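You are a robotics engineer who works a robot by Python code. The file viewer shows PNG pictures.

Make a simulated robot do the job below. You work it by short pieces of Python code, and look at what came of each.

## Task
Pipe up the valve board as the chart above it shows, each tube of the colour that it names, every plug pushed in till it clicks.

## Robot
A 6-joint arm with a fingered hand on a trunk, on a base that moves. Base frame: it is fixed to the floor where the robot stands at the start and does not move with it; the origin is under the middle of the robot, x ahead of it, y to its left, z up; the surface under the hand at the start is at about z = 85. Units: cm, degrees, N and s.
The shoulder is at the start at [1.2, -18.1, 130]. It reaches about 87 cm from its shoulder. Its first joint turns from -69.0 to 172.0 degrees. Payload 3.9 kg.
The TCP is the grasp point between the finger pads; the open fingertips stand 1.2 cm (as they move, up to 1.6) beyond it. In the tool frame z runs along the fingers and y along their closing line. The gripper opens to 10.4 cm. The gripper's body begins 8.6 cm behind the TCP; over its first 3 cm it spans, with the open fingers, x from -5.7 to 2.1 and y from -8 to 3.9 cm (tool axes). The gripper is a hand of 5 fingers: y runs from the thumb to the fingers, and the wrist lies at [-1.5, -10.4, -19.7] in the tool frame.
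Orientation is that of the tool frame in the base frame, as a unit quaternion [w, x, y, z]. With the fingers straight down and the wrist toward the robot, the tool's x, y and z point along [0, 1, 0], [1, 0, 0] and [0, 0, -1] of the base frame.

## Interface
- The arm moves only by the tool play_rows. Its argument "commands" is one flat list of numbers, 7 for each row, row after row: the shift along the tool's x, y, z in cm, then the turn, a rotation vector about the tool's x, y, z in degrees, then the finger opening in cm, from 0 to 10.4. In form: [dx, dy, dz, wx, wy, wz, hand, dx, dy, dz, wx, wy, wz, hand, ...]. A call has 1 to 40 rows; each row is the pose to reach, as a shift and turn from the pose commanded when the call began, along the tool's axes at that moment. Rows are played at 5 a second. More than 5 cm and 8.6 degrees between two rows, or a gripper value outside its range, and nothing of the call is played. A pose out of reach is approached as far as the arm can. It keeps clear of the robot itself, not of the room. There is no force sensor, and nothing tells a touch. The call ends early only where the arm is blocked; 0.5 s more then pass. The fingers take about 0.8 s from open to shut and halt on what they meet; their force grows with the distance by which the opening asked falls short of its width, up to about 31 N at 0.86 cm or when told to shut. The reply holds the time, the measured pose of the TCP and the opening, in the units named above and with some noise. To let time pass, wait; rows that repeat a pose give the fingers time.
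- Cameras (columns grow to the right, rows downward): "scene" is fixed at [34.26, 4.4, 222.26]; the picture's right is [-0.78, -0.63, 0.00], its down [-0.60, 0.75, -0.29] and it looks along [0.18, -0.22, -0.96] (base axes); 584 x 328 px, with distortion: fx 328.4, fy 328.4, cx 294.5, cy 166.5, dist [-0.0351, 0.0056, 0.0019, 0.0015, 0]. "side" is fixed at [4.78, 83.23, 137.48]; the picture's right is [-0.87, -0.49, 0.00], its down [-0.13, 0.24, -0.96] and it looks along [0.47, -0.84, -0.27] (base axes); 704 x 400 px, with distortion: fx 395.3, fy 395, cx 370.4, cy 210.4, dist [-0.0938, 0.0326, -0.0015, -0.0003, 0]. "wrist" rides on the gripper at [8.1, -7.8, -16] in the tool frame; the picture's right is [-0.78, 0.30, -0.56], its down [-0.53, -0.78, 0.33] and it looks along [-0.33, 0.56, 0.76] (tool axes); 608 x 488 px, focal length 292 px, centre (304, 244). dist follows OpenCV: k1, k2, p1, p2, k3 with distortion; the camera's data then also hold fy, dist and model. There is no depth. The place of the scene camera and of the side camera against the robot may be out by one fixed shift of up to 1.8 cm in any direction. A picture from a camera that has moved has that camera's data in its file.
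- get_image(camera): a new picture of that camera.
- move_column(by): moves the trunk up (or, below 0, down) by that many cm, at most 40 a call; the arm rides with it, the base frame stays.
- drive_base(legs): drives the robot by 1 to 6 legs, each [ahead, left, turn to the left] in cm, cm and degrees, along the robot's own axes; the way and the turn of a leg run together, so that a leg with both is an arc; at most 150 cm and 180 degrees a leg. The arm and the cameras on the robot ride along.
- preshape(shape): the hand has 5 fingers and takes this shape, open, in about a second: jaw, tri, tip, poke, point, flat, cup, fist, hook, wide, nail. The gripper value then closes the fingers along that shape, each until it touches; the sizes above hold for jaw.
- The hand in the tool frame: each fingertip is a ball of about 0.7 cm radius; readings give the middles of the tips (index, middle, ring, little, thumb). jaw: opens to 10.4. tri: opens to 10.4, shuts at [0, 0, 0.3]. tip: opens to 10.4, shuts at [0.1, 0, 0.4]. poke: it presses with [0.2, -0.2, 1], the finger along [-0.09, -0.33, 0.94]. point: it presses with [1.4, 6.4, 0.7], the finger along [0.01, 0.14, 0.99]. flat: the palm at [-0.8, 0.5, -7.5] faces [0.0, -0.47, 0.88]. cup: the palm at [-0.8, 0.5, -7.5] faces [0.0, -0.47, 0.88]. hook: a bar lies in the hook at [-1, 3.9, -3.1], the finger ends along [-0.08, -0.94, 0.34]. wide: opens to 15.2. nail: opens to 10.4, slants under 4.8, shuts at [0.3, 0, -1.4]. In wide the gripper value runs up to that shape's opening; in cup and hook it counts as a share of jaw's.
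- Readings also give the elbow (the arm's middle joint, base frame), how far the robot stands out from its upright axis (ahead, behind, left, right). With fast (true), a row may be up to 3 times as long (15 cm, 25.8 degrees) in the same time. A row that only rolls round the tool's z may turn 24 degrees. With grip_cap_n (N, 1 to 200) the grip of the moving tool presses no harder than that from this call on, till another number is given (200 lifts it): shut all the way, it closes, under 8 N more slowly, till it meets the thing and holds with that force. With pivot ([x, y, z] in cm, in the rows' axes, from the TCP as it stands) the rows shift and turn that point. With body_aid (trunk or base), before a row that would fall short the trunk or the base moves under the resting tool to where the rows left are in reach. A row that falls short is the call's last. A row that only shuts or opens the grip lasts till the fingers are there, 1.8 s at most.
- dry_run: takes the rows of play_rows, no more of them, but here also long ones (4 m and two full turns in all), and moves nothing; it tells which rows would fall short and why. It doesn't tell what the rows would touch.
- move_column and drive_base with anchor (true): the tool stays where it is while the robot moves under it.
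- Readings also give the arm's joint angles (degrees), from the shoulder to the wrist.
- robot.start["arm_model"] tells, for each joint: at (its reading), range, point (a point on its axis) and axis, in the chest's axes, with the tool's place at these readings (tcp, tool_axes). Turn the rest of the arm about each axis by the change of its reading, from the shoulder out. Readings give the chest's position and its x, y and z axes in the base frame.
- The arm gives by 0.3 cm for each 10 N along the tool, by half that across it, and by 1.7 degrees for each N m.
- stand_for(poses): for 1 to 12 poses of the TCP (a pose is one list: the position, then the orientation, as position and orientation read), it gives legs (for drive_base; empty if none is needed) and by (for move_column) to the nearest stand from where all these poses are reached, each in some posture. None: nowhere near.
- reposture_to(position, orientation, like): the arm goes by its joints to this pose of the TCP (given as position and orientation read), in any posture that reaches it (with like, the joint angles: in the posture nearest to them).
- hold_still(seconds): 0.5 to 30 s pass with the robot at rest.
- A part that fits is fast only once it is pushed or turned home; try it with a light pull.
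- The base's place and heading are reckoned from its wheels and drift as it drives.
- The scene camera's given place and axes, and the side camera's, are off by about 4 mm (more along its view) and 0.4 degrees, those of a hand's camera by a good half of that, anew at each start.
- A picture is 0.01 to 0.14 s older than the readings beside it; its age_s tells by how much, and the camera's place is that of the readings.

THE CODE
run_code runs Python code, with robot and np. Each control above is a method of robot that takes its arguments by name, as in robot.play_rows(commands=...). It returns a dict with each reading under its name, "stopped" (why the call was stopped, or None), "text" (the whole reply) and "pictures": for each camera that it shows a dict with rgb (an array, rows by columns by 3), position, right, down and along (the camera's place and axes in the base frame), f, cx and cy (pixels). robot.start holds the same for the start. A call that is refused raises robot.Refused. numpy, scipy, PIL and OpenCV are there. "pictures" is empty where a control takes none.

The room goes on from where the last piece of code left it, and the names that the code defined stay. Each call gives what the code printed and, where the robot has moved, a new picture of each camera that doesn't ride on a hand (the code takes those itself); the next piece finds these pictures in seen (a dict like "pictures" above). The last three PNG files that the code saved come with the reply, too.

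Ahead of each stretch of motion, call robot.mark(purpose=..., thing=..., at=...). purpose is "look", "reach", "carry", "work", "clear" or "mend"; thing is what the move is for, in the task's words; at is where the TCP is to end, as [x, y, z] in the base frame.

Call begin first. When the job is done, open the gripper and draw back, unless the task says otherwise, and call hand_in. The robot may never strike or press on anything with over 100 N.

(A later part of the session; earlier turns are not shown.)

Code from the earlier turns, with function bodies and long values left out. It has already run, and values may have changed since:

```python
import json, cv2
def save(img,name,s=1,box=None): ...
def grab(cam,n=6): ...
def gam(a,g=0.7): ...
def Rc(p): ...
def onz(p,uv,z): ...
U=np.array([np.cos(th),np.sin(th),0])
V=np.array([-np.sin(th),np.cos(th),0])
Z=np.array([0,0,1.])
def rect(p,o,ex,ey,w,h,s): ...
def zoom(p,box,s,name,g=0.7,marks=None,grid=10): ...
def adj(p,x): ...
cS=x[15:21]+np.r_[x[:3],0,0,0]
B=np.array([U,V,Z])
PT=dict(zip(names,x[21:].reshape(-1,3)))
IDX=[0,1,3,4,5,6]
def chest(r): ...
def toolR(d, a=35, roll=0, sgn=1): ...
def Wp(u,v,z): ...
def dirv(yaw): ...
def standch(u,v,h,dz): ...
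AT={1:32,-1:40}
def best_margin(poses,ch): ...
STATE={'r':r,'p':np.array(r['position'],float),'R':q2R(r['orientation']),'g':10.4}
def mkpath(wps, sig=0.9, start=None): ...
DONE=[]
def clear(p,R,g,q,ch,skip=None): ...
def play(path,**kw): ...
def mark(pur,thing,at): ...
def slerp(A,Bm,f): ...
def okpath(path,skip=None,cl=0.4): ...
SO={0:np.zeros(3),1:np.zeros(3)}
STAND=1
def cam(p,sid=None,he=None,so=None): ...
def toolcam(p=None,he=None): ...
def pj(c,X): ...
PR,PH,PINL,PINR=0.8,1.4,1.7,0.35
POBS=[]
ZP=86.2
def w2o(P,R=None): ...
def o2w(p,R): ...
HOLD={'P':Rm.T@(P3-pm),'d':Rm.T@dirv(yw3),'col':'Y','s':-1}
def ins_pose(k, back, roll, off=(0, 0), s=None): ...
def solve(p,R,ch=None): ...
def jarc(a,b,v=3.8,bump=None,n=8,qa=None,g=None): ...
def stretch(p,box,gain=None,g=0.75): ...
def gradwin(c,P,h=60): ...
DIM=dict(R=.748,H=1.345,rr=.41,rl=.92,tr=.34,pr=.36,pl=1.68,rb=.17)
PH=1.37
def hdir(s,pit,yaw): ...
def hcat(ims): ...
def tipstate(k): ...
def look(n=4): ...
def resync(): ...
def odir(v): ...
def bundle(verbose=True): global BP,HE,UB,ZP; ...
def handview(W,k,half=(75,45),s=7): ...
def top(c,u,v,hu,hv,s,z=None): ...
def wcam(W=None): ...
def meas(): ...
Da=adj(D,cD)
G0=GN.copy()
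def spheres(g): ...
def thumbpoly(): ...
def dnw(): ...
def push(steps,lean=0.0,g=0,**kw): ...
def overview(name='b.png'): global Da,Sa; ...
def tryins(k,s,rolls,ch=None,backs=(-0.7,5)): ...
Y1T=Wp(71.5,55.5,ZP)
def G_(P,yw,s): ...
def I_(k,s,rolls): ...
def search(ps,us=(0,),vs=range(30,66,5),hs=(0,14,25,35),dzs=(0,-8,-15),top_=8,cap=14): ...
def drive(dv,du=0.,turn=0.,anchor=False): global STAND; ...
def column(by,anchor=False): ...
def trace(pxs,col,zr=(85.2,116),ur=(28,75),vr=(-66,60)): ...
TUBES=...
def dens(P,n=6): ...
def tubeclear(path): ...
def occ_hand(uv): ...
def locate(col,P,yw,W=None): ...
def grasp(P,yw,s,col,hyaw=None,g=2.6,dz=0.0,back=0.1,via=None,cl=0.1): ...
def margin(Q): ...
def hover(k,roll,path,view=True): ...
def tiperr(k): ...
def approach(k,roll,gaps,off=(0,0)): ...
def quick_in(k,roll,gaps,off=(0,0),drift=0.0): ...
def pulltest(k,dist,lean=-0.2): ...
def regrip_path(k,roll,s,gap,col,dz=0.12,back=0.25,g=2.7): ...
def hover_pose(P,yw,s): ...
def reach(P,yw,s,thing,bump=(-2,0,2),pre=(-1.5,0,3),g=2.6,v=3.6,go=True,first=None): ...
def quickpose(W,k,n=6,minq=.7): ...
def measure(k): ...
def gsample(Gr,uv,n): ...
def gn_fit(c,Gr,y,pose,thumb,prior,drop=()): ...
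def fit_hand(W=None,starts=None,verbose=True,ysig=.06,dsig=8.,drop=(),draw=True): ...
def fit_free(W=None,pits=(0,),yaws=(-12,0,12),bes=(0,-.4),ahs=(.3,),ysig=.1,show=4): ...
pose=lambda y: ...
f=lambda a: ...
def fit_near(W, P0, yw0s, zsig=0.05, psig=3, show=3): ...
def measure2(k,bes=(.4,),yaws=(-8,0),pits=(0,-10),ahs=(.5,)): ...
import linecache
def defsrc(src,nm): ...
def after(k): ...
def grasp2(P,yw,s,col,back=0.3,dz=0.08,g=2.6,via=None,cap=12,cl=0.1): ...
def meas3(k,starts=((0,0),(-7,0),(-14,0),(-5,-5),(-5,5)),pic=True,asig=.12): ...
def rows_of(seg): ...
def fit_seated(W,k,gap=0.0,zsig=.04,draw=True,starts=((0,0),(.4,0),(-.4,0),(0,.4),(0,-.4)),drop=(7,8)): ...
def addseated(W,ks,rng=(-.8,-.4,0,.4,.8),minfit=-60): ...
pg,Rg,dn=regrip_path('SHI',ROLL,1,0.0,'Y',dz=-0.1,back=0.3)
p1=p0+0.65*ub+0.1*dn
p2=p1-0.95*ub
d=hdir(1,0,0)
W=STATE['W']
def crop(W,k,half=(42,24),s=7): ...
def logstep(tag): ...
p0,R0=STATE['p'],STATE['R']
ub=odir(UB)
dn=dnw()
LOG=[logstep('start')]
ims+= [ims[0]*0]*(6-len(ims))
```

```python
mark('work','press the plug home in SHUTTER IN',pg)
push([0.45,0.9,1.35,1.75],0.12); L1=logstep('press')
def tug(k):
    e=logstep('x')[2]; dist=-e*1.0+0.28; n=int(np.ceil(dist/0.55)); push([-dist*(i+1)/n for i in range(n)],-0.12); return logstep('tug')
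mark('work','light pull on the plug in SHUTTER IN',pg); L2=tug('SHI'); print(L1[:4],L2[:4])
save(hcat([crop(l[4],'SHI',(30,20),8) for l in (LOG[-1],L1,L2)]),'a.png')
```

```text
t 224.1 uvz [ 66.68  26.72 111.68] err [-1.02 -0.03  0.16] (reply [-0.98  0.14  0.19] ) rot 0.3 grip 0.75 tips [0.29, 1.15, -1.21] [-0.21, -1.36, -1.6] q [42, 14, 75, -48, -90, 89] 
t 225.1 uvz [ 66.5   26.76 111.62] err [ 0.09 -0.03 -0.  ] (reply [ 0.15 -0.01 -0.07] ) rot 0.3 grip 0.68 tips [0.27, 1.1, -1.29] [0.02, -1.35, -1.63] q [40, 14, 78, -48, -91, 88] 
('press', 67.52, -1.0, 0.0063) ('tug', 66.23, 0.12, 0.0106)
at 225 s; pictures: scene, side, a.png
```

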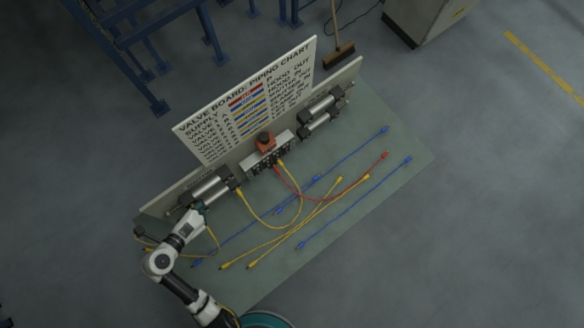

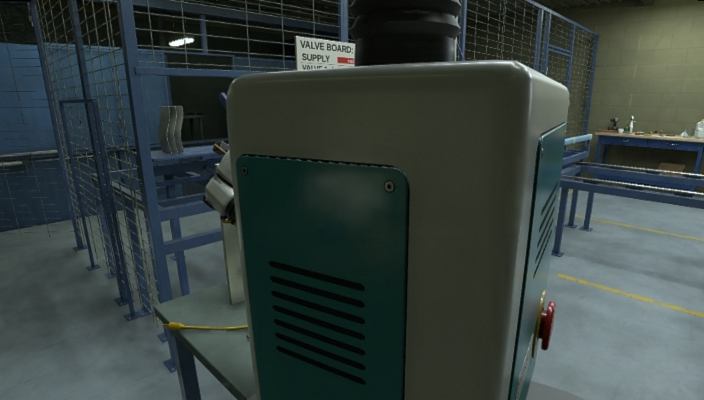

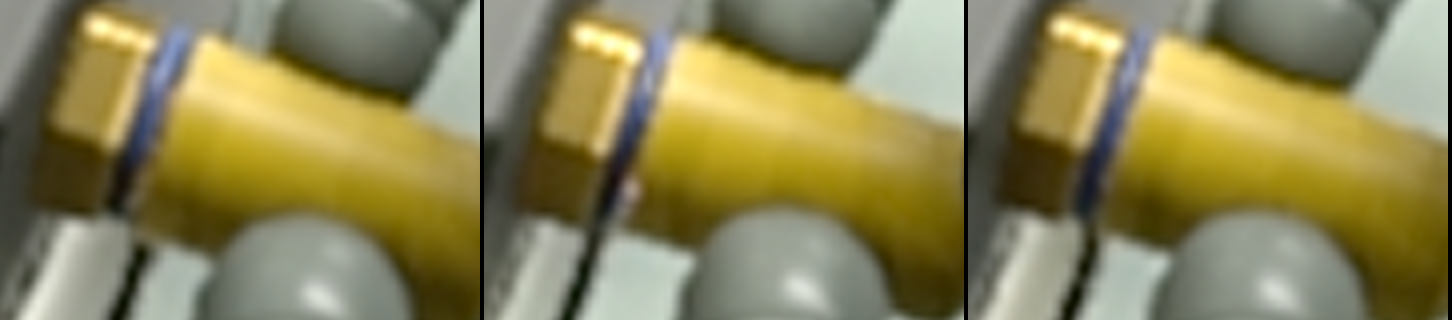

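```python
def release(k,out=(-3,0,1),g=2.7):
    p0,R0=STATE['p'],STATE['R']; ub=odir(UB); dn=dnw(); p1=p0+0.25*ub; p2=p1-2.6*dn-0.5*ub; p3=p2+B.T@np.array(out,float)
    if k not in DONE: DONE.append(k)
    return [(p1,R0,1.6),(p1,R0,g)],[(p2,R0,g,1.5),(p3,R0,g,2.5)]
tc=toolcam()
for (u,v,z,yw_,at) in ((70,50,106,25,5),(71,52,102,35,5),(72,52,100,35,10),(70,50,104,35,0),(72,50,104,42,10)):
    R=toolR(dirv(yw_),at,0,1); p=Wp(u,v,z); po,Ro=w2o(p,R); q,m=solve(po,Ro); cp=p+R@tc['position']
    px=[pj(tc,R.T@(Wp(80,vv,85)-p))[0].round() for vv in (35,0,-50)]
    print((u,v,z,yw_,at),int(m),B@cp,px,clear(po,Ro,2.7,q,chest(STATE['r'])))
TUBES.clear(); TUBES['Y1']=np.array([Wp(*a) for a in [(64.7,28,112.5),(58,28,111),(52,28.5,105),(50.3,31,97),(53,36,90),(59,43,86.5),(70,54,85.6)]])
hv,Rg=hover_pose(Y1T,42,1); print(solve(hv,Rg)[1])
```

```text
(70, 50, 106, 25, 5) 18 [ 72.72  59.87 122.4 ] [array([255., 220.]), array([365., 152.]), array([438., 107.])] (4.3, 'ipip', 'board')
(71, 52, 102, 35, 5) 17 [ 71.96  62.19 118.4 ] [array([297., 219.]), array([411., 173.]), array([486., 142.])] (5.8, 'lmcp', 'board')
(72, 52, 100, 35, 10) 18 [ 71.77  61.35 116.91] [array([316., 223.]), array([433., 169.]), array([511., 133.])] (5.2, 'lmcp', 'board')
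(70, 50, 104, 35, 0) 17 [ 72.11  60.99 119.76] [array([269., 218.]), array([386., 176.]), array([461., 149.])] (4.6, 'rpip', 'board')
(72, 50, 104, 42, 10) 21 [ 70.63  59.26 120.91] [array([306., 248.]), array([433., 204.]), array([522., 174.])] (2.9, 'lmcp', 'board')
19.28628762581781
at 225 s; pictures: none, as the robot has not moved
```

```python
best=None
for (u,v,z,yw_,at) in ((74,52,105,22,0),(73,52,104,20,-5),(74,53,103,25,0),(75,53,104,25,5)):
    R=toolR(dirv(yw_),at,0,1); p=Wp(u,v,z); po,Ro=w2o(p,R); q,m=solve(po,Ro); cp=p+R@tc['position']; print((u,v,z,yw_,at),int(m),B@cp,[pj(tc,R.T@(Wp(80,vv,85)-p))[0].round() for vv in (35,0,-50)],clear(po,Ro,2.7,q,chest(STATE['r'])))
R=toolR(dirv(22),0,0,1); via=w2o(Wp(74,52,105),R)
r1,r2=release('SHI',out=(-2,3,1.5)); mid_=(w2o(Wp(65,44,113),R)[0],slerp(r2[-1][1],via[1],.55),2.7,3.5)
path=r1+mkpath(r2+[mid_,(via[0],via[1],2.7,3.2)],sig=0.8,start=r1[-1]); tubeclear(path[5:])
if okpath(path,'SHI'):
    mark('clear','plug in SHUTTER IN',r2[-1][0]); play(path[:7],grip_cap_n=10) if False else None
    mark('reach','loose end of the yellow tube',via[0]); play(path,grip_cap_n=10); save(gam(STATE['W']['rgb']),'a.png',2)
```

```text
(74, 52, 105, 22, 0) -9 [ 78.53  62.24 120.76] [array([268., 222.]), array([366., 150.]), array([429., 104.])] (5.7, 'lmcp', 'board')
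(73, 52, 104, 20, -5) -9 [ 79.15  62.53 119.  ] [array([254., 205.]), array([353., 135.]), array([414.,  92.])] (6.1, 'lmcp', 'board')
(74, 53, 103, 25, 0) -9 [ 77.99  63.46 118.76] [array([284., 218.]), array([382., 153.]), array([444., 112.])] (6.4, 'lmcp', 'board')
(75, 53, 104, 25, 5) -9 [ 77.72  62.87 120.4 ] [array([294., 231.]), array([391., 160.]), array([455., 113.])] (6.1, 'lmcp', 'board')
tubes {'Y1': (2.9, 'itip', 0)}
rows 17 ikerr 1.69 margin -11 maxdq 32 clear (1.0, 'itip', 'sh', 0) q [81, -5, 2, -38, -82, 92]
dry: would fall short: row 16, 17 (row 16: joint 3 at its end (1 is at the shoulder); short by 1.1 cm and 1.0 degrees; the last pose is in reach with the trunk moved by -5.0 cm; with body_aid the robot looks for a place from which the rows are in reach)
fingertips at the last pose, as now bent (base fram
at 225 s; pictures: scene, side
```

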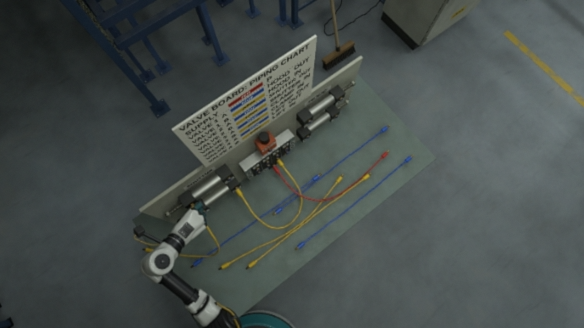

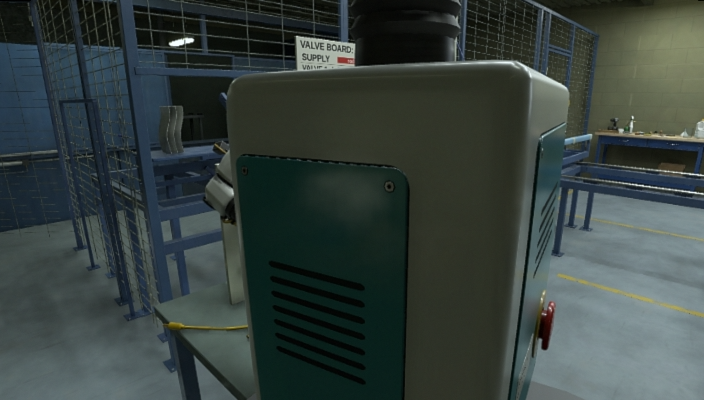

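```python
cands=[];ps=[]
for u in (70,72,74,76):
  for v in (49,53):
    for z in (100,106,112):
      for yw_ in (15,25,35,45):
        for at in (-10,0,10,20):
          for ro in (0,20):
            R=toolR(dirv(yw_),at,ro,1); p=Wp(u,v,z); cp=B@(p+R@tc['position'])
            if cp[0]>74.5: cands.append(((u,v,z,yw_,at,ro),cp)); ps.append(w2o(p,R))
m,Q=best_margin(ps,chest(STATE['r'])); idx=np.argsort(-np.minimum(m,14)-0.8*np.array([min(c[1][0],77) for c in cands]))[:8]
for i in idx:
    q=np.zeros(7); q[IDX]=Q[i]; p,R=o2w(*ps[i]); print(cands[i],int(m[i]),np.round(Q[i]),[pj(tc,R.T@(Wp(80,vv,85)-p))[0].round() for vv in (35,-50)],clear(*ps[i],2.7,q,chest(STATE['r'])))
```

```text
((72, 49, 106, 25, 10, 20), array([ 76.04,  52.58, 124.56])) 15 [ 65.   3.  45. -13. -97.  77.] [array([299., 186.]), array([568.,  -6.])] (1.2, 'imcp', 'board')
((72, 49, 106, 15, 10, 20), array([ 76.6 ,  51.83, 124.56])) 13 [ 66.   3.  43. -16. -98.  87.] [array([281., 179.]), array([522., -66.])] (1.0, 'imcp', 'board')
((74, 53, 112, 15, 20, 20), array([ 75.75,  54.83, 131.16])) 15 [ 69.  -1.  46. -18. -98.  94.] [array([314., 194.]), array([518., -61.])] (4.8, 'imcp', 'board')
((74, 53, 106, 15, 20, 20), array([ 75.75,  54.83, 125.16])) 15 [ 63.  -1.  46. -18. -92.  96.] [array([321., 179.]), array([541., -94.])] (4.8, 'imcp', 'board')
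((74, 49, 106, 15, 20, 20), array([ 75.75,  50.83, 125.16])) 17 [ 62.   3.  49. -15. -93.  93.] [array([306., 199.]), array([534., -85.])] (0.8, 'imcp', 'board')
((74, 49, 100, 15, 20, 20), array([ 75.75,  50.83, 119.16])) 15 [ 58.   3.  46. -15. -86.  95.] [array([313., 182.]), array([ 562., -125.])] (0.8, 'imcp', 'board')
((74, 49, 112, 15, 20, 20), array([ 75.75,  50.83, 131.16])) 16 [ 68.   3.  50. -16. -98.  91.] [array([300., 211.]), array([512., -53.])] (0.8, 'imcp', 'board')
((76, 49, 112, 35, 20, 20), array([ 77.02,  51.32, 131.16])) 12 [ 72.   6.  41.  -7. -90.  71.] [array([336., 234.]), array([627.,  50.])] (-1.2, 'lmcp', 'board')
at 225 s; pictures: none, as the robot has not moved
```

```python
cands=[];ps=[]
for u in (71,73,75):
  for v in (51,54):
    for z in (102,108,113):
      for yw_ in (15,25,35):
        for at in (5,12,20):
          for ro in (0,8,16):
            R=toolR(dirv(yw_),at,ro,1); p=Wp(u,v,z); cp=B@(p+R@tc['position']); px=pj(tc,R.T@(Wp(80,-45,85)-p))[0]
            if cp[0]>74.0 and px[1]>8 and px[0]<600: cands.append(((u,v,z,yw_,at,ro),cp,px)); ps.append(w2o(p,R))
m,Q=best_margin(ps,chest(STATE['r'])); idx=np.argsort(-np.minimum(m,11)-0.8*np.array([min(c[1][0],77) for c in cands])); via=None
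for i in idx[:10]:
    q=np.zeros(7); q[IDX]=Q[i]; cl=clear(*ps[i],2.7,q,chest(STATE['r'])); print(cands[i],int(m[i]),cl)
    if via is None and cl[0]>2.5 and m[i]>7: via=ps[i]
mid_=(w2o(Wp(65,43,114),R)[0],slerp(r2[-1][1],via[1],.55),2.7,3.5)
path=r1+mkpath(r2+[mid_,(via[0],via[1],2.7,3.2)],sig=0.8,start=r1[-1]); tubeclear(path[5:])
if okpath(path,'SHI'):
    mark('look','a fourth blue tube, on the way to the loose yellow plug',via[0]); play(path,grip_cap_n=10); save(gam(STATE['W']['rgb']),'a.png',2)
```

```text
((73, 51, 108, 15, 12, 8), array([ 76.05,  57.34, 126.  ]), array([444.17,  37.63])) 11 (4.3, 'ipip', 'board')
((73, 51, 113, 15, 12, 8), array([ 76.05,  57.34, 131.  ]), array([431.55,  53.33])) 11 (4.3, 'ipip', 'board')
((73, 51, 108, 25, 12, 16), array([ 75.98,  55.46, 126.57]), array([531.46,  30.97])) 14 (3.1, 'lmcp', 'board')
((73, 51, 102, 25, 12, 16), array([ 75.98,  55.46, 120.57]), array([557.36,   8.32])) 12 (3.1, 'lmcp', 'board')
((73, 54, 108, 25, 12, 16), array([ 75.98,  58.46, 126.57]), array([536.63,  27.07])) 12 (5.6, 'lmcp', 'board')
((73, 54, 113, 25, 12, 16), array([ 75.98,  58.46, 131.57]), array([517.81,  43.5 ])) 11 (5.6, 'lmcp', 'board')
((73, 51, 113, 25, 12, 16), array([ 75.98,  55.46, 131.57]), array([512.69,  47.39])) 13 (3.1, 'lmcp', 'board')
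((75, 51, 108, 25, 20, 16), array([ 75.84,  54.32, 127.02]), array([555.52,  14.51])) 16 (2.3, 'lmcp', 'board')
((75, 54, 108, 25, 20, 16), array([ 75.84,  57.32, 127.02]), array([561.04,   9.58])) 14 (5.1, 'lmcp', 'board')
((75, 54, 113, 25, 20, 16), array([ 75.84,  57.32, 132.02]), array([541.73,  29.32])) 14 (5.1, 'lmcp', 'board')
tubes {'Y1': (3.0, 'itip', 0)}
rows 16 ikerr 0.01 margin 10 maxdq 10 clear (1.0, 'itip', 'sh', 0) q [68, -3, 39, -31, -95, 90]
t 229.2 uvz [ 73.25  50.09 108.16] err [ 0.08 -0.12  0.16] (reply [-0.04 -0.05  0.08] ) rot 0.3 grip 2.76 tips [0.24, 2.17, -1.39] [0.2, -2.02, -1.59] q [68, -4, 39, -31, -95, 90]
at 229 s; pictures: scene, side, a.png
```

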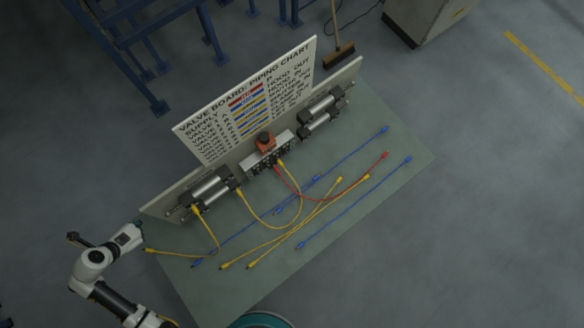

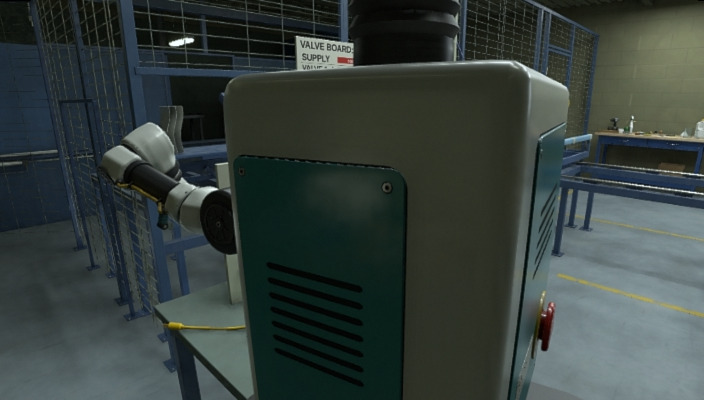

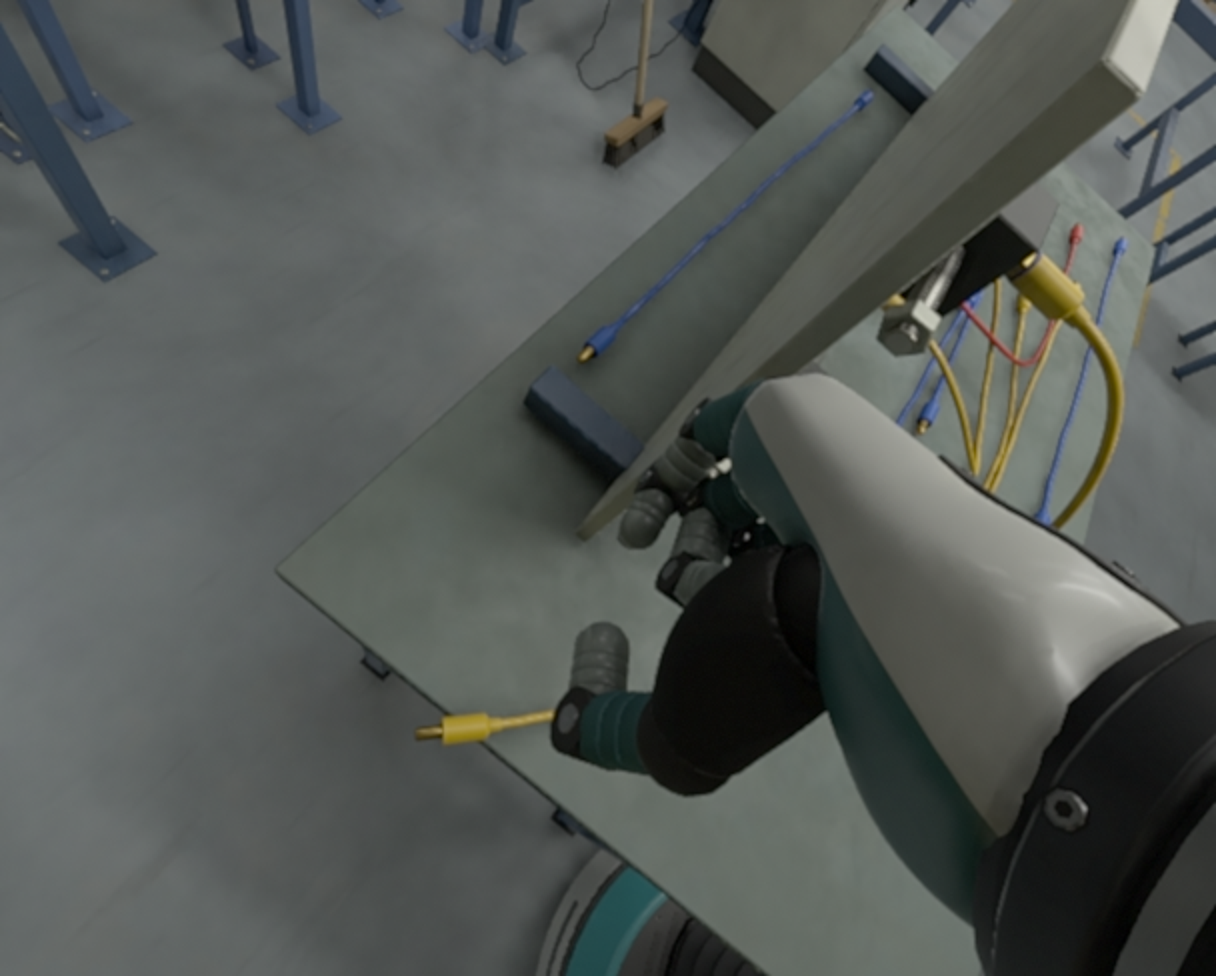

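```python
W=look(10); Wback=W; cw=wcam(W)
def uvz(px,z): return (B@np.array(onz(cw,px,z)).ravel()).round(1)
for nm,px,z in (('Lplug',(300,170.5),ZP),('Lpin',(291,180),ZP),('Rplug',(432,50),ZP),('mid',(360,112),85.4),('corner',(138.5,285.5),85.06),('rearR',(452,6),85.06),('boardL',(290,269),85.06),('footend1',(262.5,201),85.06),('footend2',(275,183.5),87),('footend3',(265,194),87),('footboard',(322,222),87),('footboard0',(305,242),85.06),('post1',(55,124),0),('post2',(155,56),0),('post3',(47,58),0),('post4',(125,26),0),('broom',(318,68),0),('cab',(347,36),0),('y1',(233,364),ZP),('lb',(0,487),0),('l',(0,150),0),('b',(250,487),0)): print(nm,uvz(px,z))
save(hcat([zoom(W,(250,150,340,280),6,None,grid=10),zoom(W,(400,10,480,80),8,None,grid=10)]),'a.png')
def floor(c,u0,u1,v0,v1,s=3):
    im=gam(rect(c,Wp(u1,v1,0),-V,-U,v1-v0,u1-u0,s)).astype(np.uint8).copy()
    for k in range(v0,v1,20): X=int((v1-k)*s); cv2.line(im,(X,0),(X,7),(255,255,0),1); cv2.putText(im,str(k),(X-8,20),0,.4,(255,255,0),1)
    for k in range(u0,u1,20): Y=int((u1-k)*s); cv2.line(im,(0,Y),(7,Y),(255,255,0),1); cv2.putText(im,str(k),(9,Y+4),0,.4,(255,255,0),1)
    return im
overview(); cc=dict(cw); cc['rgb']=W['rgb']
save(hcat([floor(cc,-40,220,-80,200,2.6),floor(Da,-40,220,-80,200,2.6)]),'b.png')
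```

```text
Lplug [82.5 25.5 85.9]
Lpin [82.4 28.3 85.9]
Rplug [ 80.5 -34.1  85.9]
mid [82.4  3.3 85.4]
corner [86.6 55.3 85.1]
rearR [ 85.7 -64.3  85.1]
boardL [73.1 40.2 85.1]
footend1 [83.4 34.4 85.1]
footend2 [83.6 31.6 87. ]
footend3 [83.5 34.3 87. ]
footboard [74.  31.3 87. ]
footboard0 [74.  35.  85.1]
post1 [181.5  24.4   0. ]
post2 [189.6 -35.7   0. ]
post3 [210.4   4.1   0. ]
post4 [211.1 -37.4   0. ]
broom [ 134.8 -114.     0. ]
cab [ 141.  -161.5    0. ]
y1 [71.2 55.4 85.9]
lb [ 92.4 114.5   0. ]
l [182.2  45.7   0. ]
b [29.2 78.3  0. ]
at 229 s; pictures: a.png, b.png
```

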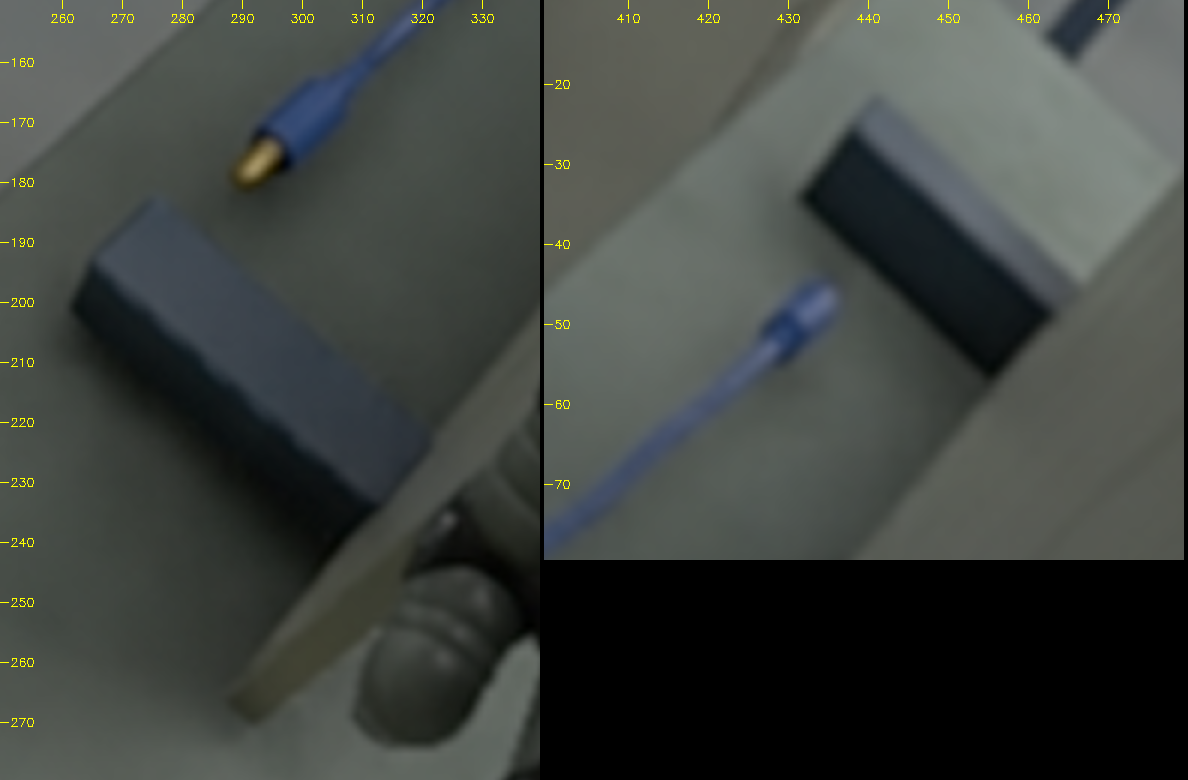

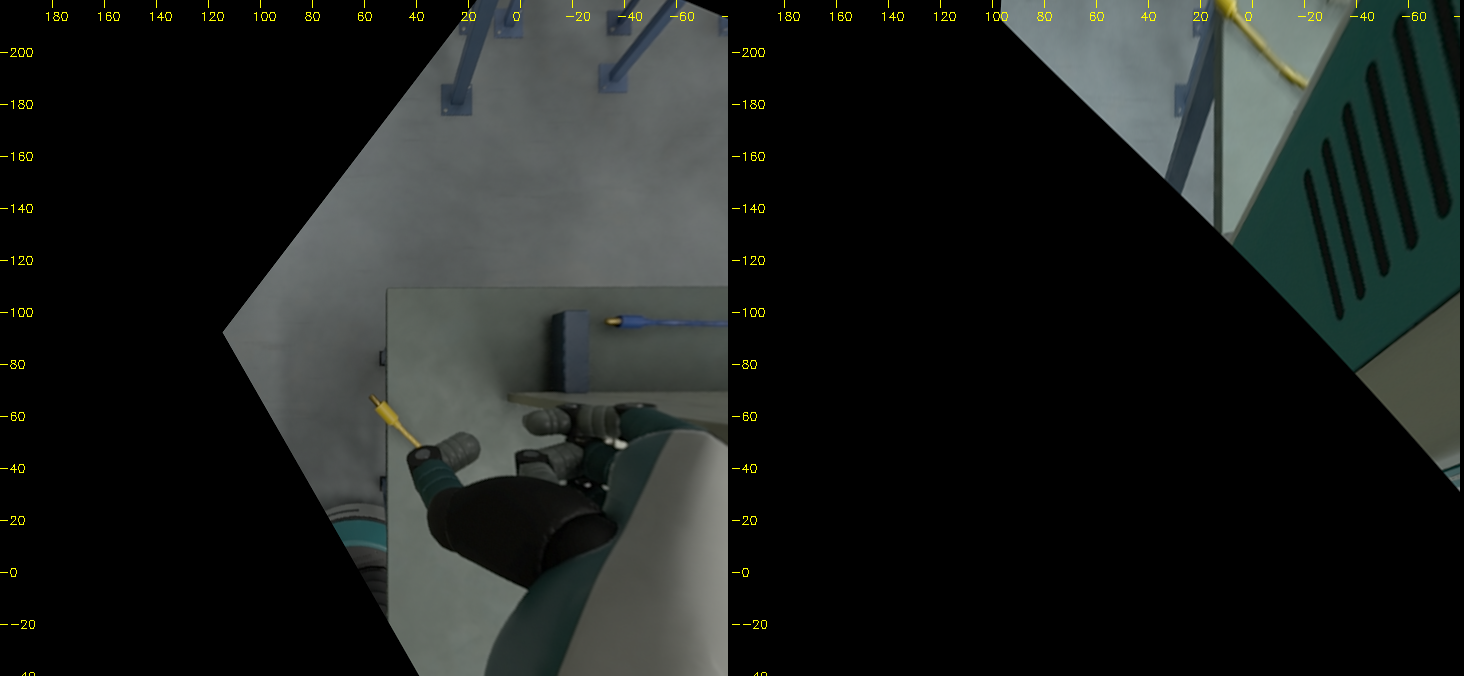

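```python
B4L=Wp(82.5,25.5,ZP); B4R=Wp(80.5,-34.1,ZP)
P,yw,im0=locate('Y',Wp(71.2,55.4,ZP),42,Wback)
hv,Rg=hover_pose(P,yw,1); resync(); a=(STATE['p'],STATE['R'],2.7)
path=mkpath(jarc(a,(hv+B.T@np.array([-0.5,0,2.5]),Rg,2.6),3.6)+[(hv,Rg,2.6,2.2)],sig=0.9); tubeclear(path)
if okpath(path):
    mark('reach','loose end of the yellow tube',hv); play(path); W=STATE['W']
    P1,yw1,im1=locate('Y',P,yw,W); P2,yw2,im2=fit_near(W,P1,(yw1,),zsig=.3,psig=6,show=2)
    # two-view check of the height
    def ray(W,X):
        c=wcam(W); d=X-c['position']; return c['position'],d/np.linalg.norm(d)
    A=np.zeros((3,3)); b=np.zeros(3)
    for o,d in (ray(Wback,P),ray(W,P1)): M=np.eye(3)-np.outer(d,d); A+=M; b+=M@o
    print('two views',B@np.linalg.solve(A,b))
    save(hcat([gam(W['rgb']).astype(np.uint8),im1,im2[60:620,60:620]]),'a.png')
```

```text
plug [71.33 55.39 85.86] yaw 41.2 off 0.80 rms 0.24
tubes {'Y1': (2.9, 'ldip', 9)}
rows 10 ikerr 0.01 margin 12 maxdq 8 clear (3.9, 'lpip', 'table', 9) q [31, -4, 63, -30, -55, 82]
t 232.2 uvz [69.48 52.89 87.47] err [-0.1   0.02 -0.2 ] (reply [-0.12  0.06 -0.14] ) rot 0.2 grip 2.76 tips [0.24, 2.17, -1.39] [0.2, -2.02, -1.59] q [30, -4, 63, -32, -56, 82] 
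plug [71.36 55.46 85.86] yaw 39.4 off 1.06 rms 0.17
 -74.8 [71.13 55.57 86.4 ] [-0.13 40.77]
 -72.7 [71.03 55.61 86.62] [-1.97 39.91]
two views [71.35 55.43 85.88]
at 232 s; pictures: scene, side, a.png
```

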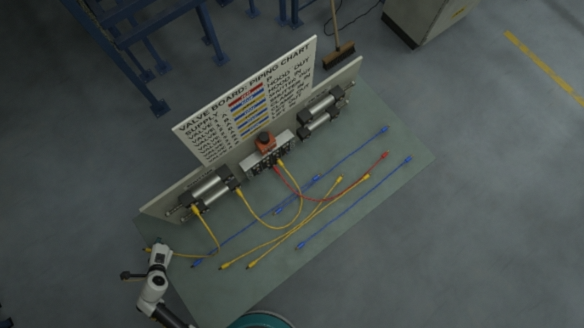

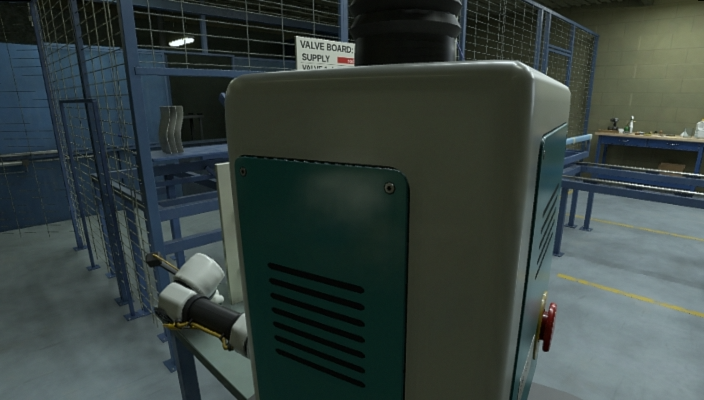

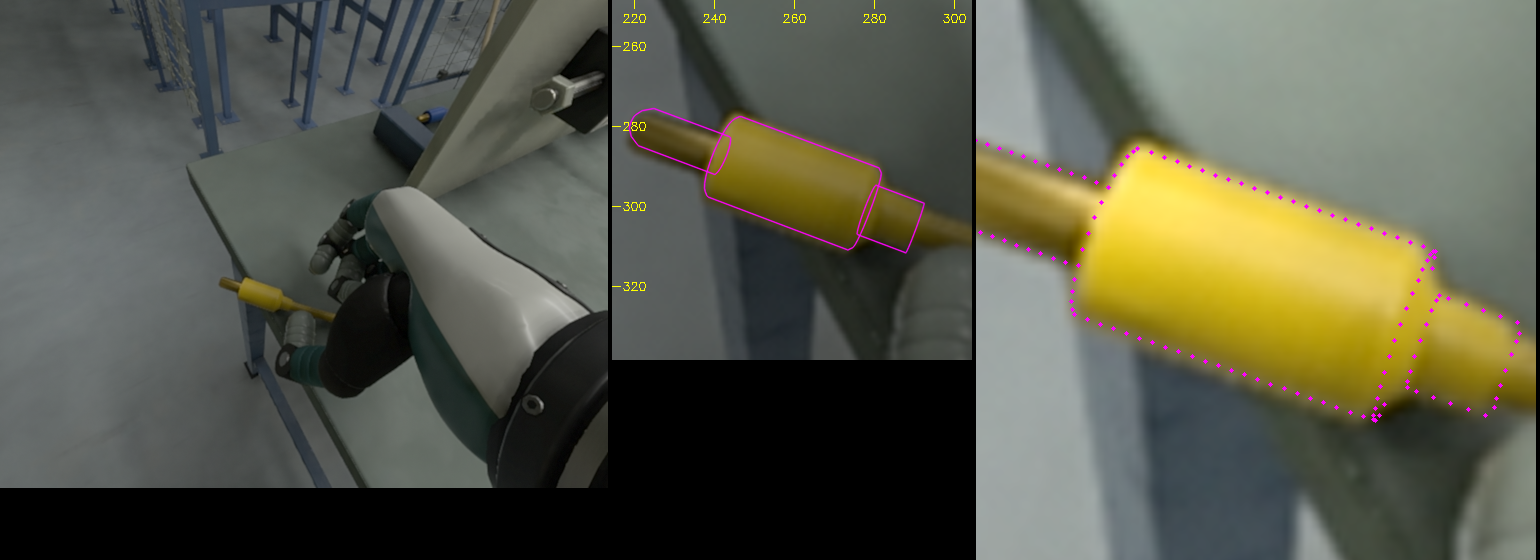

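```python
im=grasp2(Wp(71.35,55.44,85.86),40.3,1,'Y',back=0.4,dz=0.12); save(hcat([gam(STATE['W']['rgb']).astype(np.uint8),im]),'a.png')
TUBES.clear()
for v0 in (30,36,42):
    print(v0); tryins('2B',1,(-45,-35,-10,0),standch(0.5,v0,14,0))
```

```text
rows 6 ikerr 0.01 margin 16 maxdq 6 clear (0.8, 'lpip', 'table', 5) q [36, -5, 46, -37, -47, 91]
t 235.4 uvz [71.52 54.6  84.63] err [-0.13 -0.06  0.05] (reply [-0.23  0.07  0.03] ) rot 0.2 grip 1.08 tips [0.24, 1.19, -1.45] [0.23, -1.3, -1.66] q [36, -5, 47, -37, -48, 91] 
expected ahead 0.60 below 0.25 side 0.04 half-width 1.25
  fit -74.6 [ 0.75 -0.12 -1.45] pitch -2.4 yaw -2.9 |  fit -74.5 [ 0.75 -0.12 -1.46] pitch -2.2 yaw -2.8 | below tips -0.13 ahead 0.51
30
  2B 1 -45 [16, 25] (1.1, 'itip', 'valve') [19, 10, 66, -78, -78, 114]
  2B 1 -35 [20, 25] (0.9, 'cam', 'sh') [19, 10, 72, -67, -79, 110]
  2B 1 -10 [28, 27] (-0.0, 'mpip', '3B') [20, 14, 85, -37, -87, 105]
  2B 1 0 [30, 24] (-0.6, 'mpip', '3B') [20, 18, 89, -24, -91, 106]
36
  2B 1 -45 [16, 27] (1.1, 'itip', 'valve') [17, 17, 66, -71, -75, 115]
  2B 1 -35 [20, 31] (0.9, 'cam', 'sh') [17, 18, 72, -60, -77, 111]
  2B 1 -10 [28, 30] (-0.0, 'mpip', '3B') [18, 23, 84, -28, -85, 106]
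  2B 1 0 [30, 26] (-0.6, 'mpip', '3B') [18, 28, 88, -15, -88, 108]
42
  2B 1 -45 [14, 26] (1.1, 'itip', 'valve') [16, 24, 64, -65, -72, 117]
  2B 1 -35 [18, 29] (0.9, 'cam', 'sh') [16, 25, 70, -53, -73, 112]
  2B 1 -10 [26, 34] (-0.0, 'mpip', '3B') [16, 32, 82, -20, -81, 108]
  2B 1 0 [27, 31] (-0.6, 'mpip', '3B') [15, 36, 85, -6, -83, 109]
at 235 s; pictures: scene, side, a.png
```

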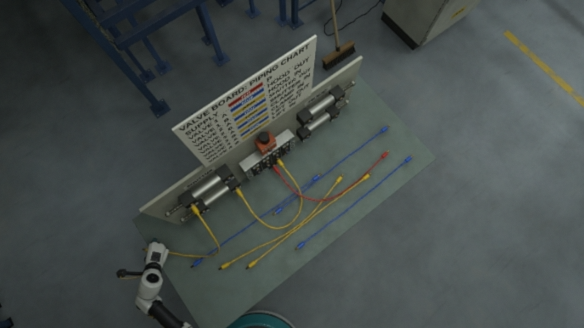

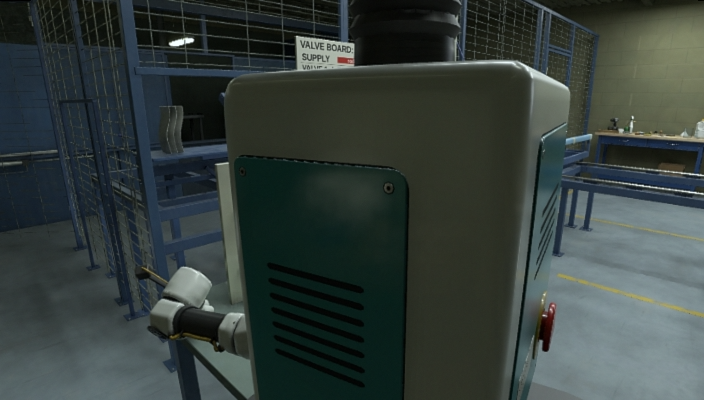

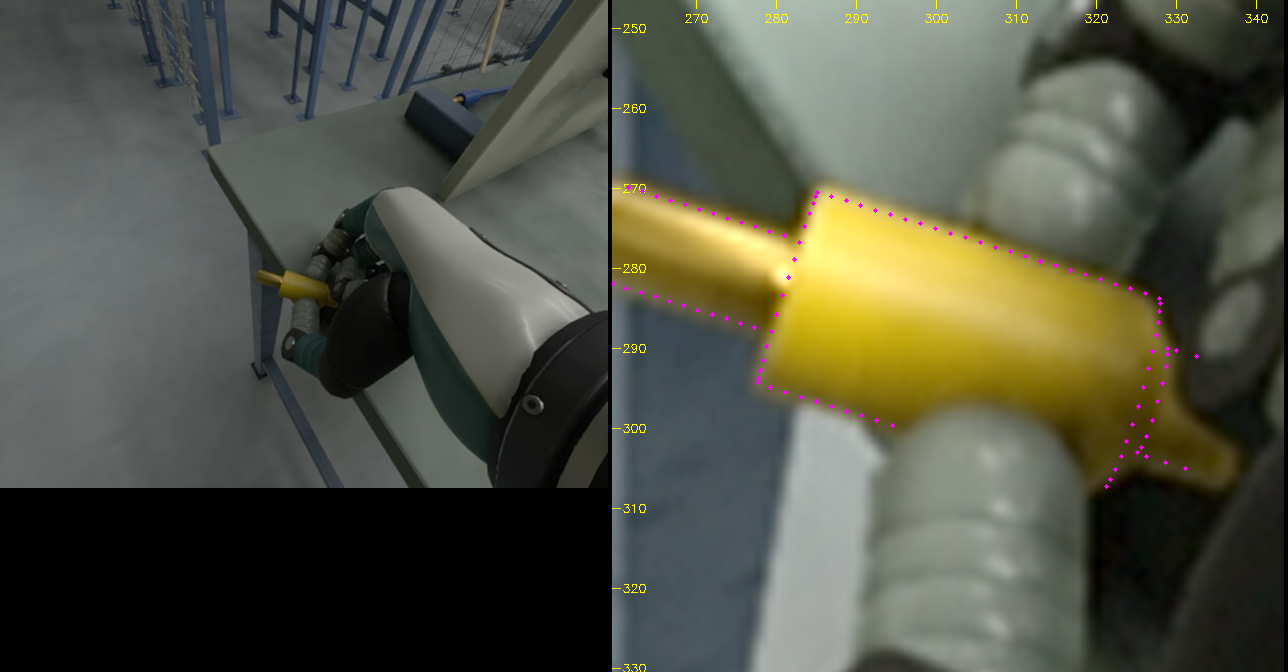

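```python
DIM0=dict(DIM); print(PH,PINL)
W30=[o[1] for o in POBS if o[0]=='W30'][0]; W36=[o[1] for o in POBS if o[3]=='SHI' and o[2]==STAND][0]
def freefit(W,P0,d0,sid=None,drop=()):
    c=cam(W,sid) if sid is not None else wcam(W); tc=toolcam(W); R=Rc(c).T@Rc(tc); p=c['position']-R@tc['position']; thumb=thumbpoly(); Gr=gradwin(tc,R.T@(P0-p),80); y0=np.degrees(np.arctan2(d0@V,d0@U))
    def pose(y):
        d=dirv(y[4]*20)*np.cos(np.radians(y[3]*20))+Z*np.sin(np.radians(y[3]*20)); return R.T@(B.T@y[:3]-p),R.T@d
    prior=lambda y:np.array([(y[2]-P0[2])/2,y[3]*20/4,(y[4]*20-y0)/4])
    f,y,k=gn_fit(tc,Gr,np.r_[B@P0,0,y0/20],pose,thumb,prior,drop); v=(P0-c['position']); L=np.linalg.norm(v); return round(f),round(float((B.T@y[:3]-P0)@v/L/L*100),1)
sv=dict(HOLD)
for sR,sH in ((1,1),(1.025,1.025),(1.04,1.02)):
    DIM.update(R=DIM0['R']*sR,H=DIM0['H']*sH,rr=DIM0['rr']*sR,pr=DIM0['pr']*sR,tr=DIM0['tr']*sR)
    print(sR,sH,'depth err %',freefit(W30,Wp(63.0,-18.66,85.88),dirv(-46),4),freefit(W36,PT['SHI']-PH*UB,UB,drop=(7,8)),freefit(LOG[2][4],PT['SHI']-PH*UB,UB,drop=(7,8)),freefit(L2[4],PT['SHI']-PH*UB,UB,drop=(7,8)),freefit(STATE['W'],Wp(71.35,55.44,85.86),dirv(40)))
    HOLD.update(sv); fit_hand(starts=[(0,0)],draw=False,asig=.3)
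```

```text
1.37 1.7
1 1 depth err % (-77, -0.6) (-95, -2.2) (-82, -19.7) (-96, -4.8) (-75, -4.3)
  fit -74.9 [ 0.77 -0.14 -1.49] pitch -2.5 yaw -2.9 | below tips -0.17 ahead 0.51
1.025 1.025 depth err % (-76, 1.7) (-96, 0.1) (-95, -10.5) (-96, -3.3) (-75, -2.0)
  fit -75.9 [ 0.71 -0.1  -1.4 ] pitch -3.8 yaw -3.2 | below tips -0.05 ahead 0.50
1.04 1.02 depth err % (-76, 3.1) (-97, 0.4) (-97, -0.9) (-96, -1.9) (-76, -1.8)
  fit -76.5 [ 0.68 -0.09 -1.37] pitch -1.8 yaw -2.1 | below tips -0.03 ahead 0.48
at 235 s; pictures: none, as the robot has not moved
```

```python
DIM.update(R=0.762,H=1.40,rr=0.42,pr=0.365,tr=0.345); HOLD.update(sv); fit_hand(starts=[(0,0)],draw=False,asig=.3)
def plug_pose(P,yaw,roll,pitch=0):
    s=HOLD['s']; d=dirv(yaw)*np.cos(np.radians(pitch))+Z*np.sin(np.radians(pitch)); R=toolR(d,AT[s],roll,s); return w2o(P-R@G0,R)
resync(); p0,R0=STATE['p'],STATE['R']
w1=plug_pose(Wp(67,52,98),28,-8); w2=plug_pose(Wp(62,45,112),12,-22); w3=plug_pose(Wp(60,36,119),0,-30)
path=mkpath([(p0+1.6*Z,R0,0,1.1),w1+(0,3.2),w2+(0,3.6),w3+(0,3.2)],sig=0.9)
if okpath(path):
    mark('carry','yellow tube plug to valve 2 B',ins_pose('2B',2.7,-35)[0]); play(path,grip_cap_n=22); fit_hand(starts=[(0,0),(-8,0),(8,0)],draw=False,asig=.2)
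    if HOLD['fit']<-60:
        drive(-23.0,0.0); im=fit_hand(starts=[(0,0),(-8,0),(8,0)],asig=.2); overview(); save(hcat([gam(STATE['W']['rgb']).astype(np.uint8),im[60:620,60:620]]),'a.png'); save(gam(Da['rgb']),'c.png',1.6)
```

```text
fit -75.0 [ 0.72 -0.1  -1.4 ] pitch -5.5 yaw -4.0 | below tips -0.04 ahead 0.51
rows 17 ikerr 0.00 margin 13 maxdq 7 clear (0.9, 'lpip', 'table', 0) q [39, 1, 91, -68, -94, 76]
t 239.2 uvz [ 60.51  34.93 117.87] err [0.05 0.33 0.06] (reply [ 0.11  0.3  -0.03] ) rot 0.2 grip 0.84 tips [0.31, 1.12, -1.36] [0.23, -1.3, -1.66] q [39, 0, 90, -70, -94, 76] 
  fit -94.5 [ 0.68 -0.09 -1.34] pitch -3.6 yaw 2.6 |  fit -92.8 [ 0.69 -0.09 -1.34] pitch -5.1 yaw 1.9 | below tips -0.01 ahead 0.44
drove [ 0.32 39.6   0.  ] -1.3 tcp [ 60.44  11.82 117.99] 
  fit -90.3 [ 0.88 -0.11 -1.39] pitch -19.3 yaw 3.6 |  fit -77.5 [ 0.69 -0.01 -1.19] pitch -0.7 yaw 10.4 | below tips -0.05 ahead 0.55
at 246 s; pictures: scene, side, b.png, a.png, c.png
```

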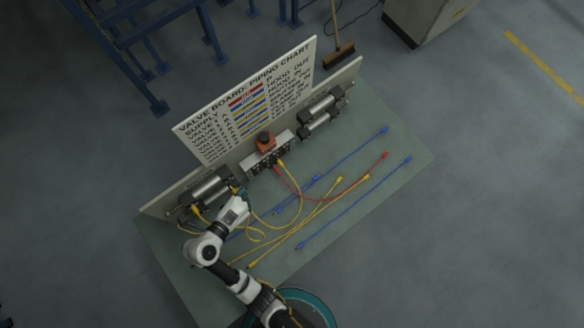

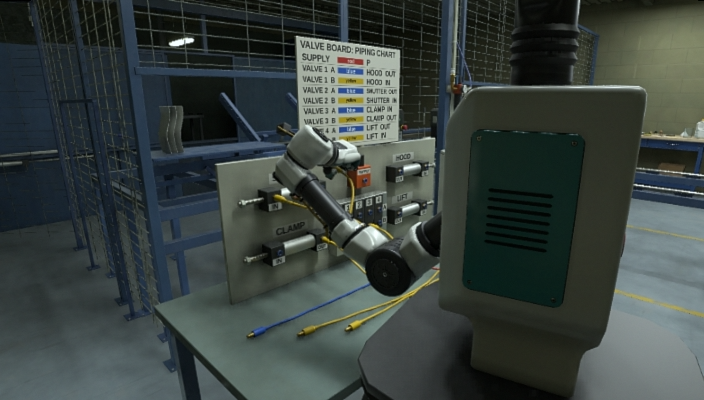

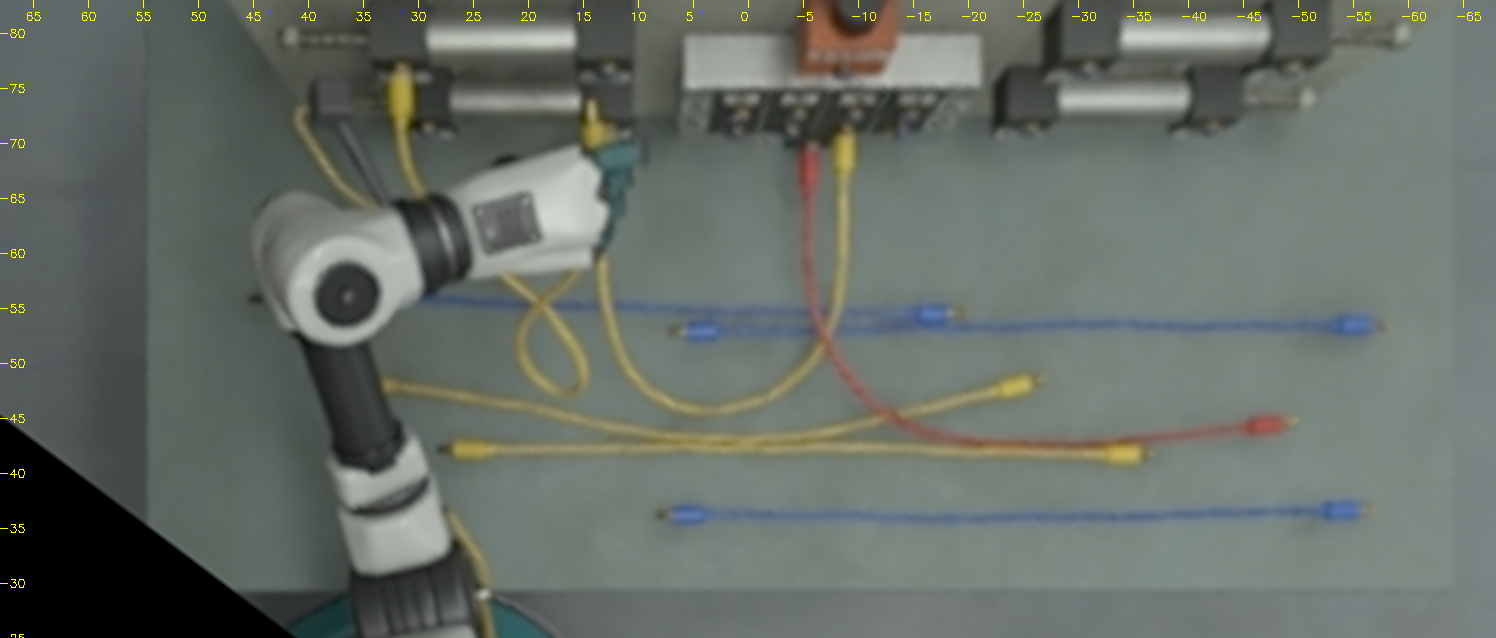

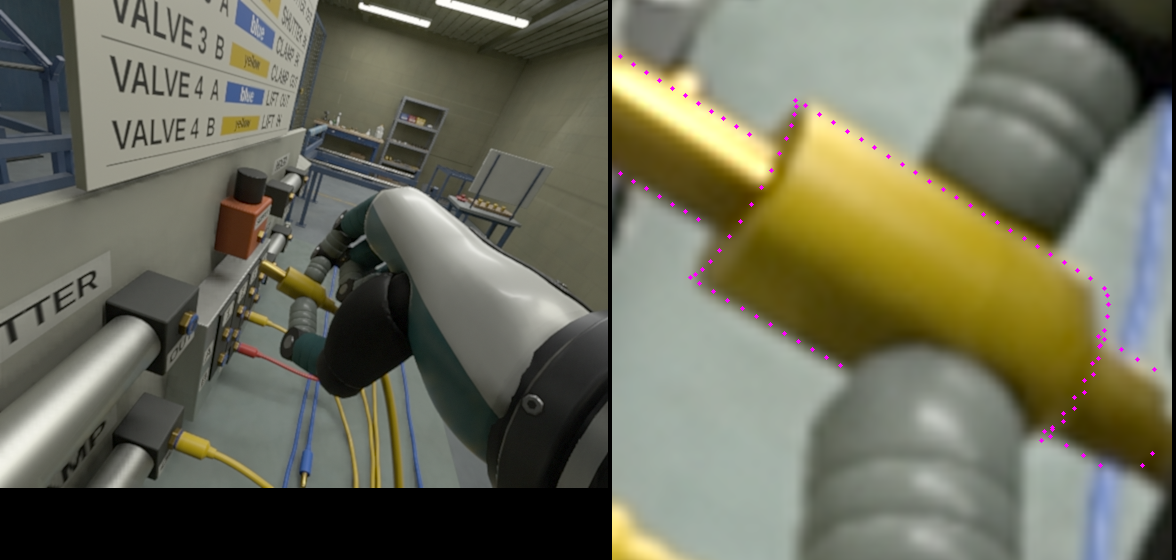

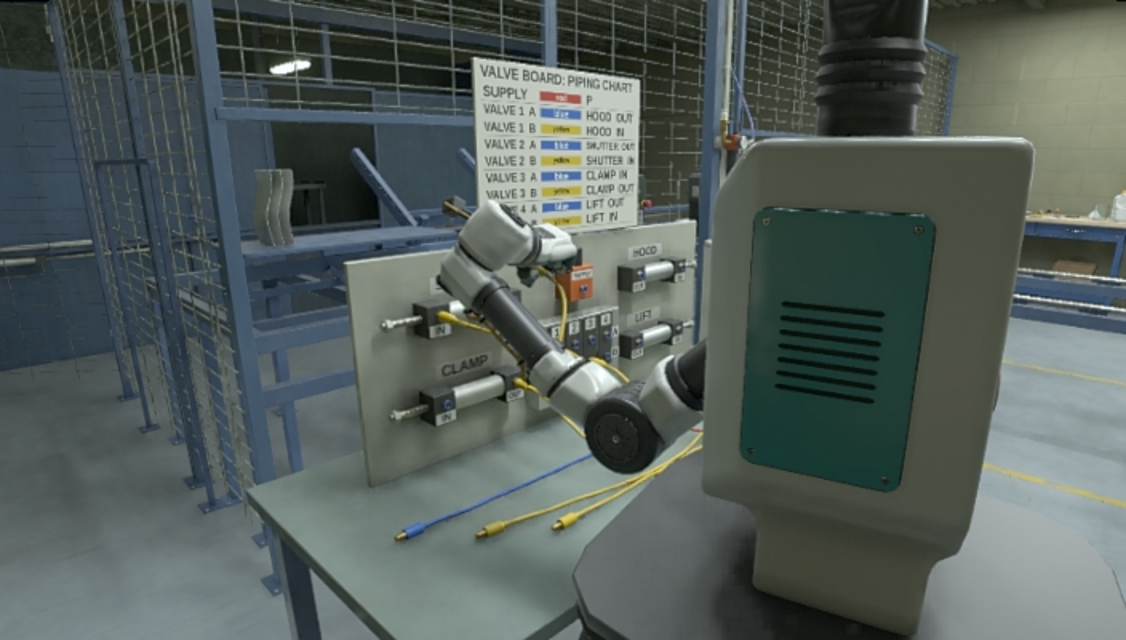

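```python
W=STATE['W']; ims=addseated(W,['CLO','3B'],rng=(-.5,0,.5)); bundle(False); print(SO[STAND]); resync()
ROLL=-38; sv=dict(HOLD); HOLD['d']=hdir(1,0,0); HOLD['P']=G0+.5*HOLD['d']
pv,Rv=ins_pose('2B',3.2,ROLL); pw,_=ins_pose('2B',5.0,ROLL); HOLD.update(sv); p0,R0=STATE['p'],STATE['R']
w1=plug_pose(Wp(58,2,110),0,-34)
path=mkpath([w1+(0,3.2),(pw+1.0*Z,Rv,0,2.8),(pv,Rv,0,1.2)],sig=0.8)
if okpath(path,'2B'):
    play(path,grip_cap_n=30); W=STATE['W']; im=fit_hand(starts=[(0,0),(10,0),(20,0),(30,0),(20,-10)],asig=.25); tipstate('2B')
    S=adj(grab('scene',3),cS); save(top(S,58,12,20,30,18),'b.png'); save(hcat([gam(W['rgb']).astype(np.uint8),im[60:620,60:620]]),'a.png')
```

```text
CLO fit -88 [ 0.24 -0.33  0.  ] [ 0.7  -0.49]
3B fit -87 [ 0.25 -0.49 -0.  ] [ 1.8 -0.6]
[0.36 0.91 0.54]
rows 14 ikerr 0.01 margin 21 maxdq 6 clear (1.5, 'itip', '3B', 13) q [21, 19, 63, -62, -71, 114]
t 252.2 uvz [62.26 -4.16 95.82] err [-0.32 -0.06 -0.13] (reply [-0.42 -0.08 -0.18] ) rot 0.3 grip 0.85 tips [0.33, 1.03, -1.41] [0.18, -1.27, -1.5] q [21, 19, 64, -62, -72, 113] 
  fit -91.7 [ 0.65  0.02 -1.12] pitch -6.3 yaw 7.6 |  fit -90.9 [ 0.89 -0.13 -1.45] pitch -21.6 yaw -0.1 | below tips 0.17 ahead 0.51
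tip rel port (in,left,up) [-1.85 -0.31  0.33] gap face-mouth 3.52 dir yaw -2.4 pitch 9.5
at 254 s; pictures: scene, side, b.png, a.png
```

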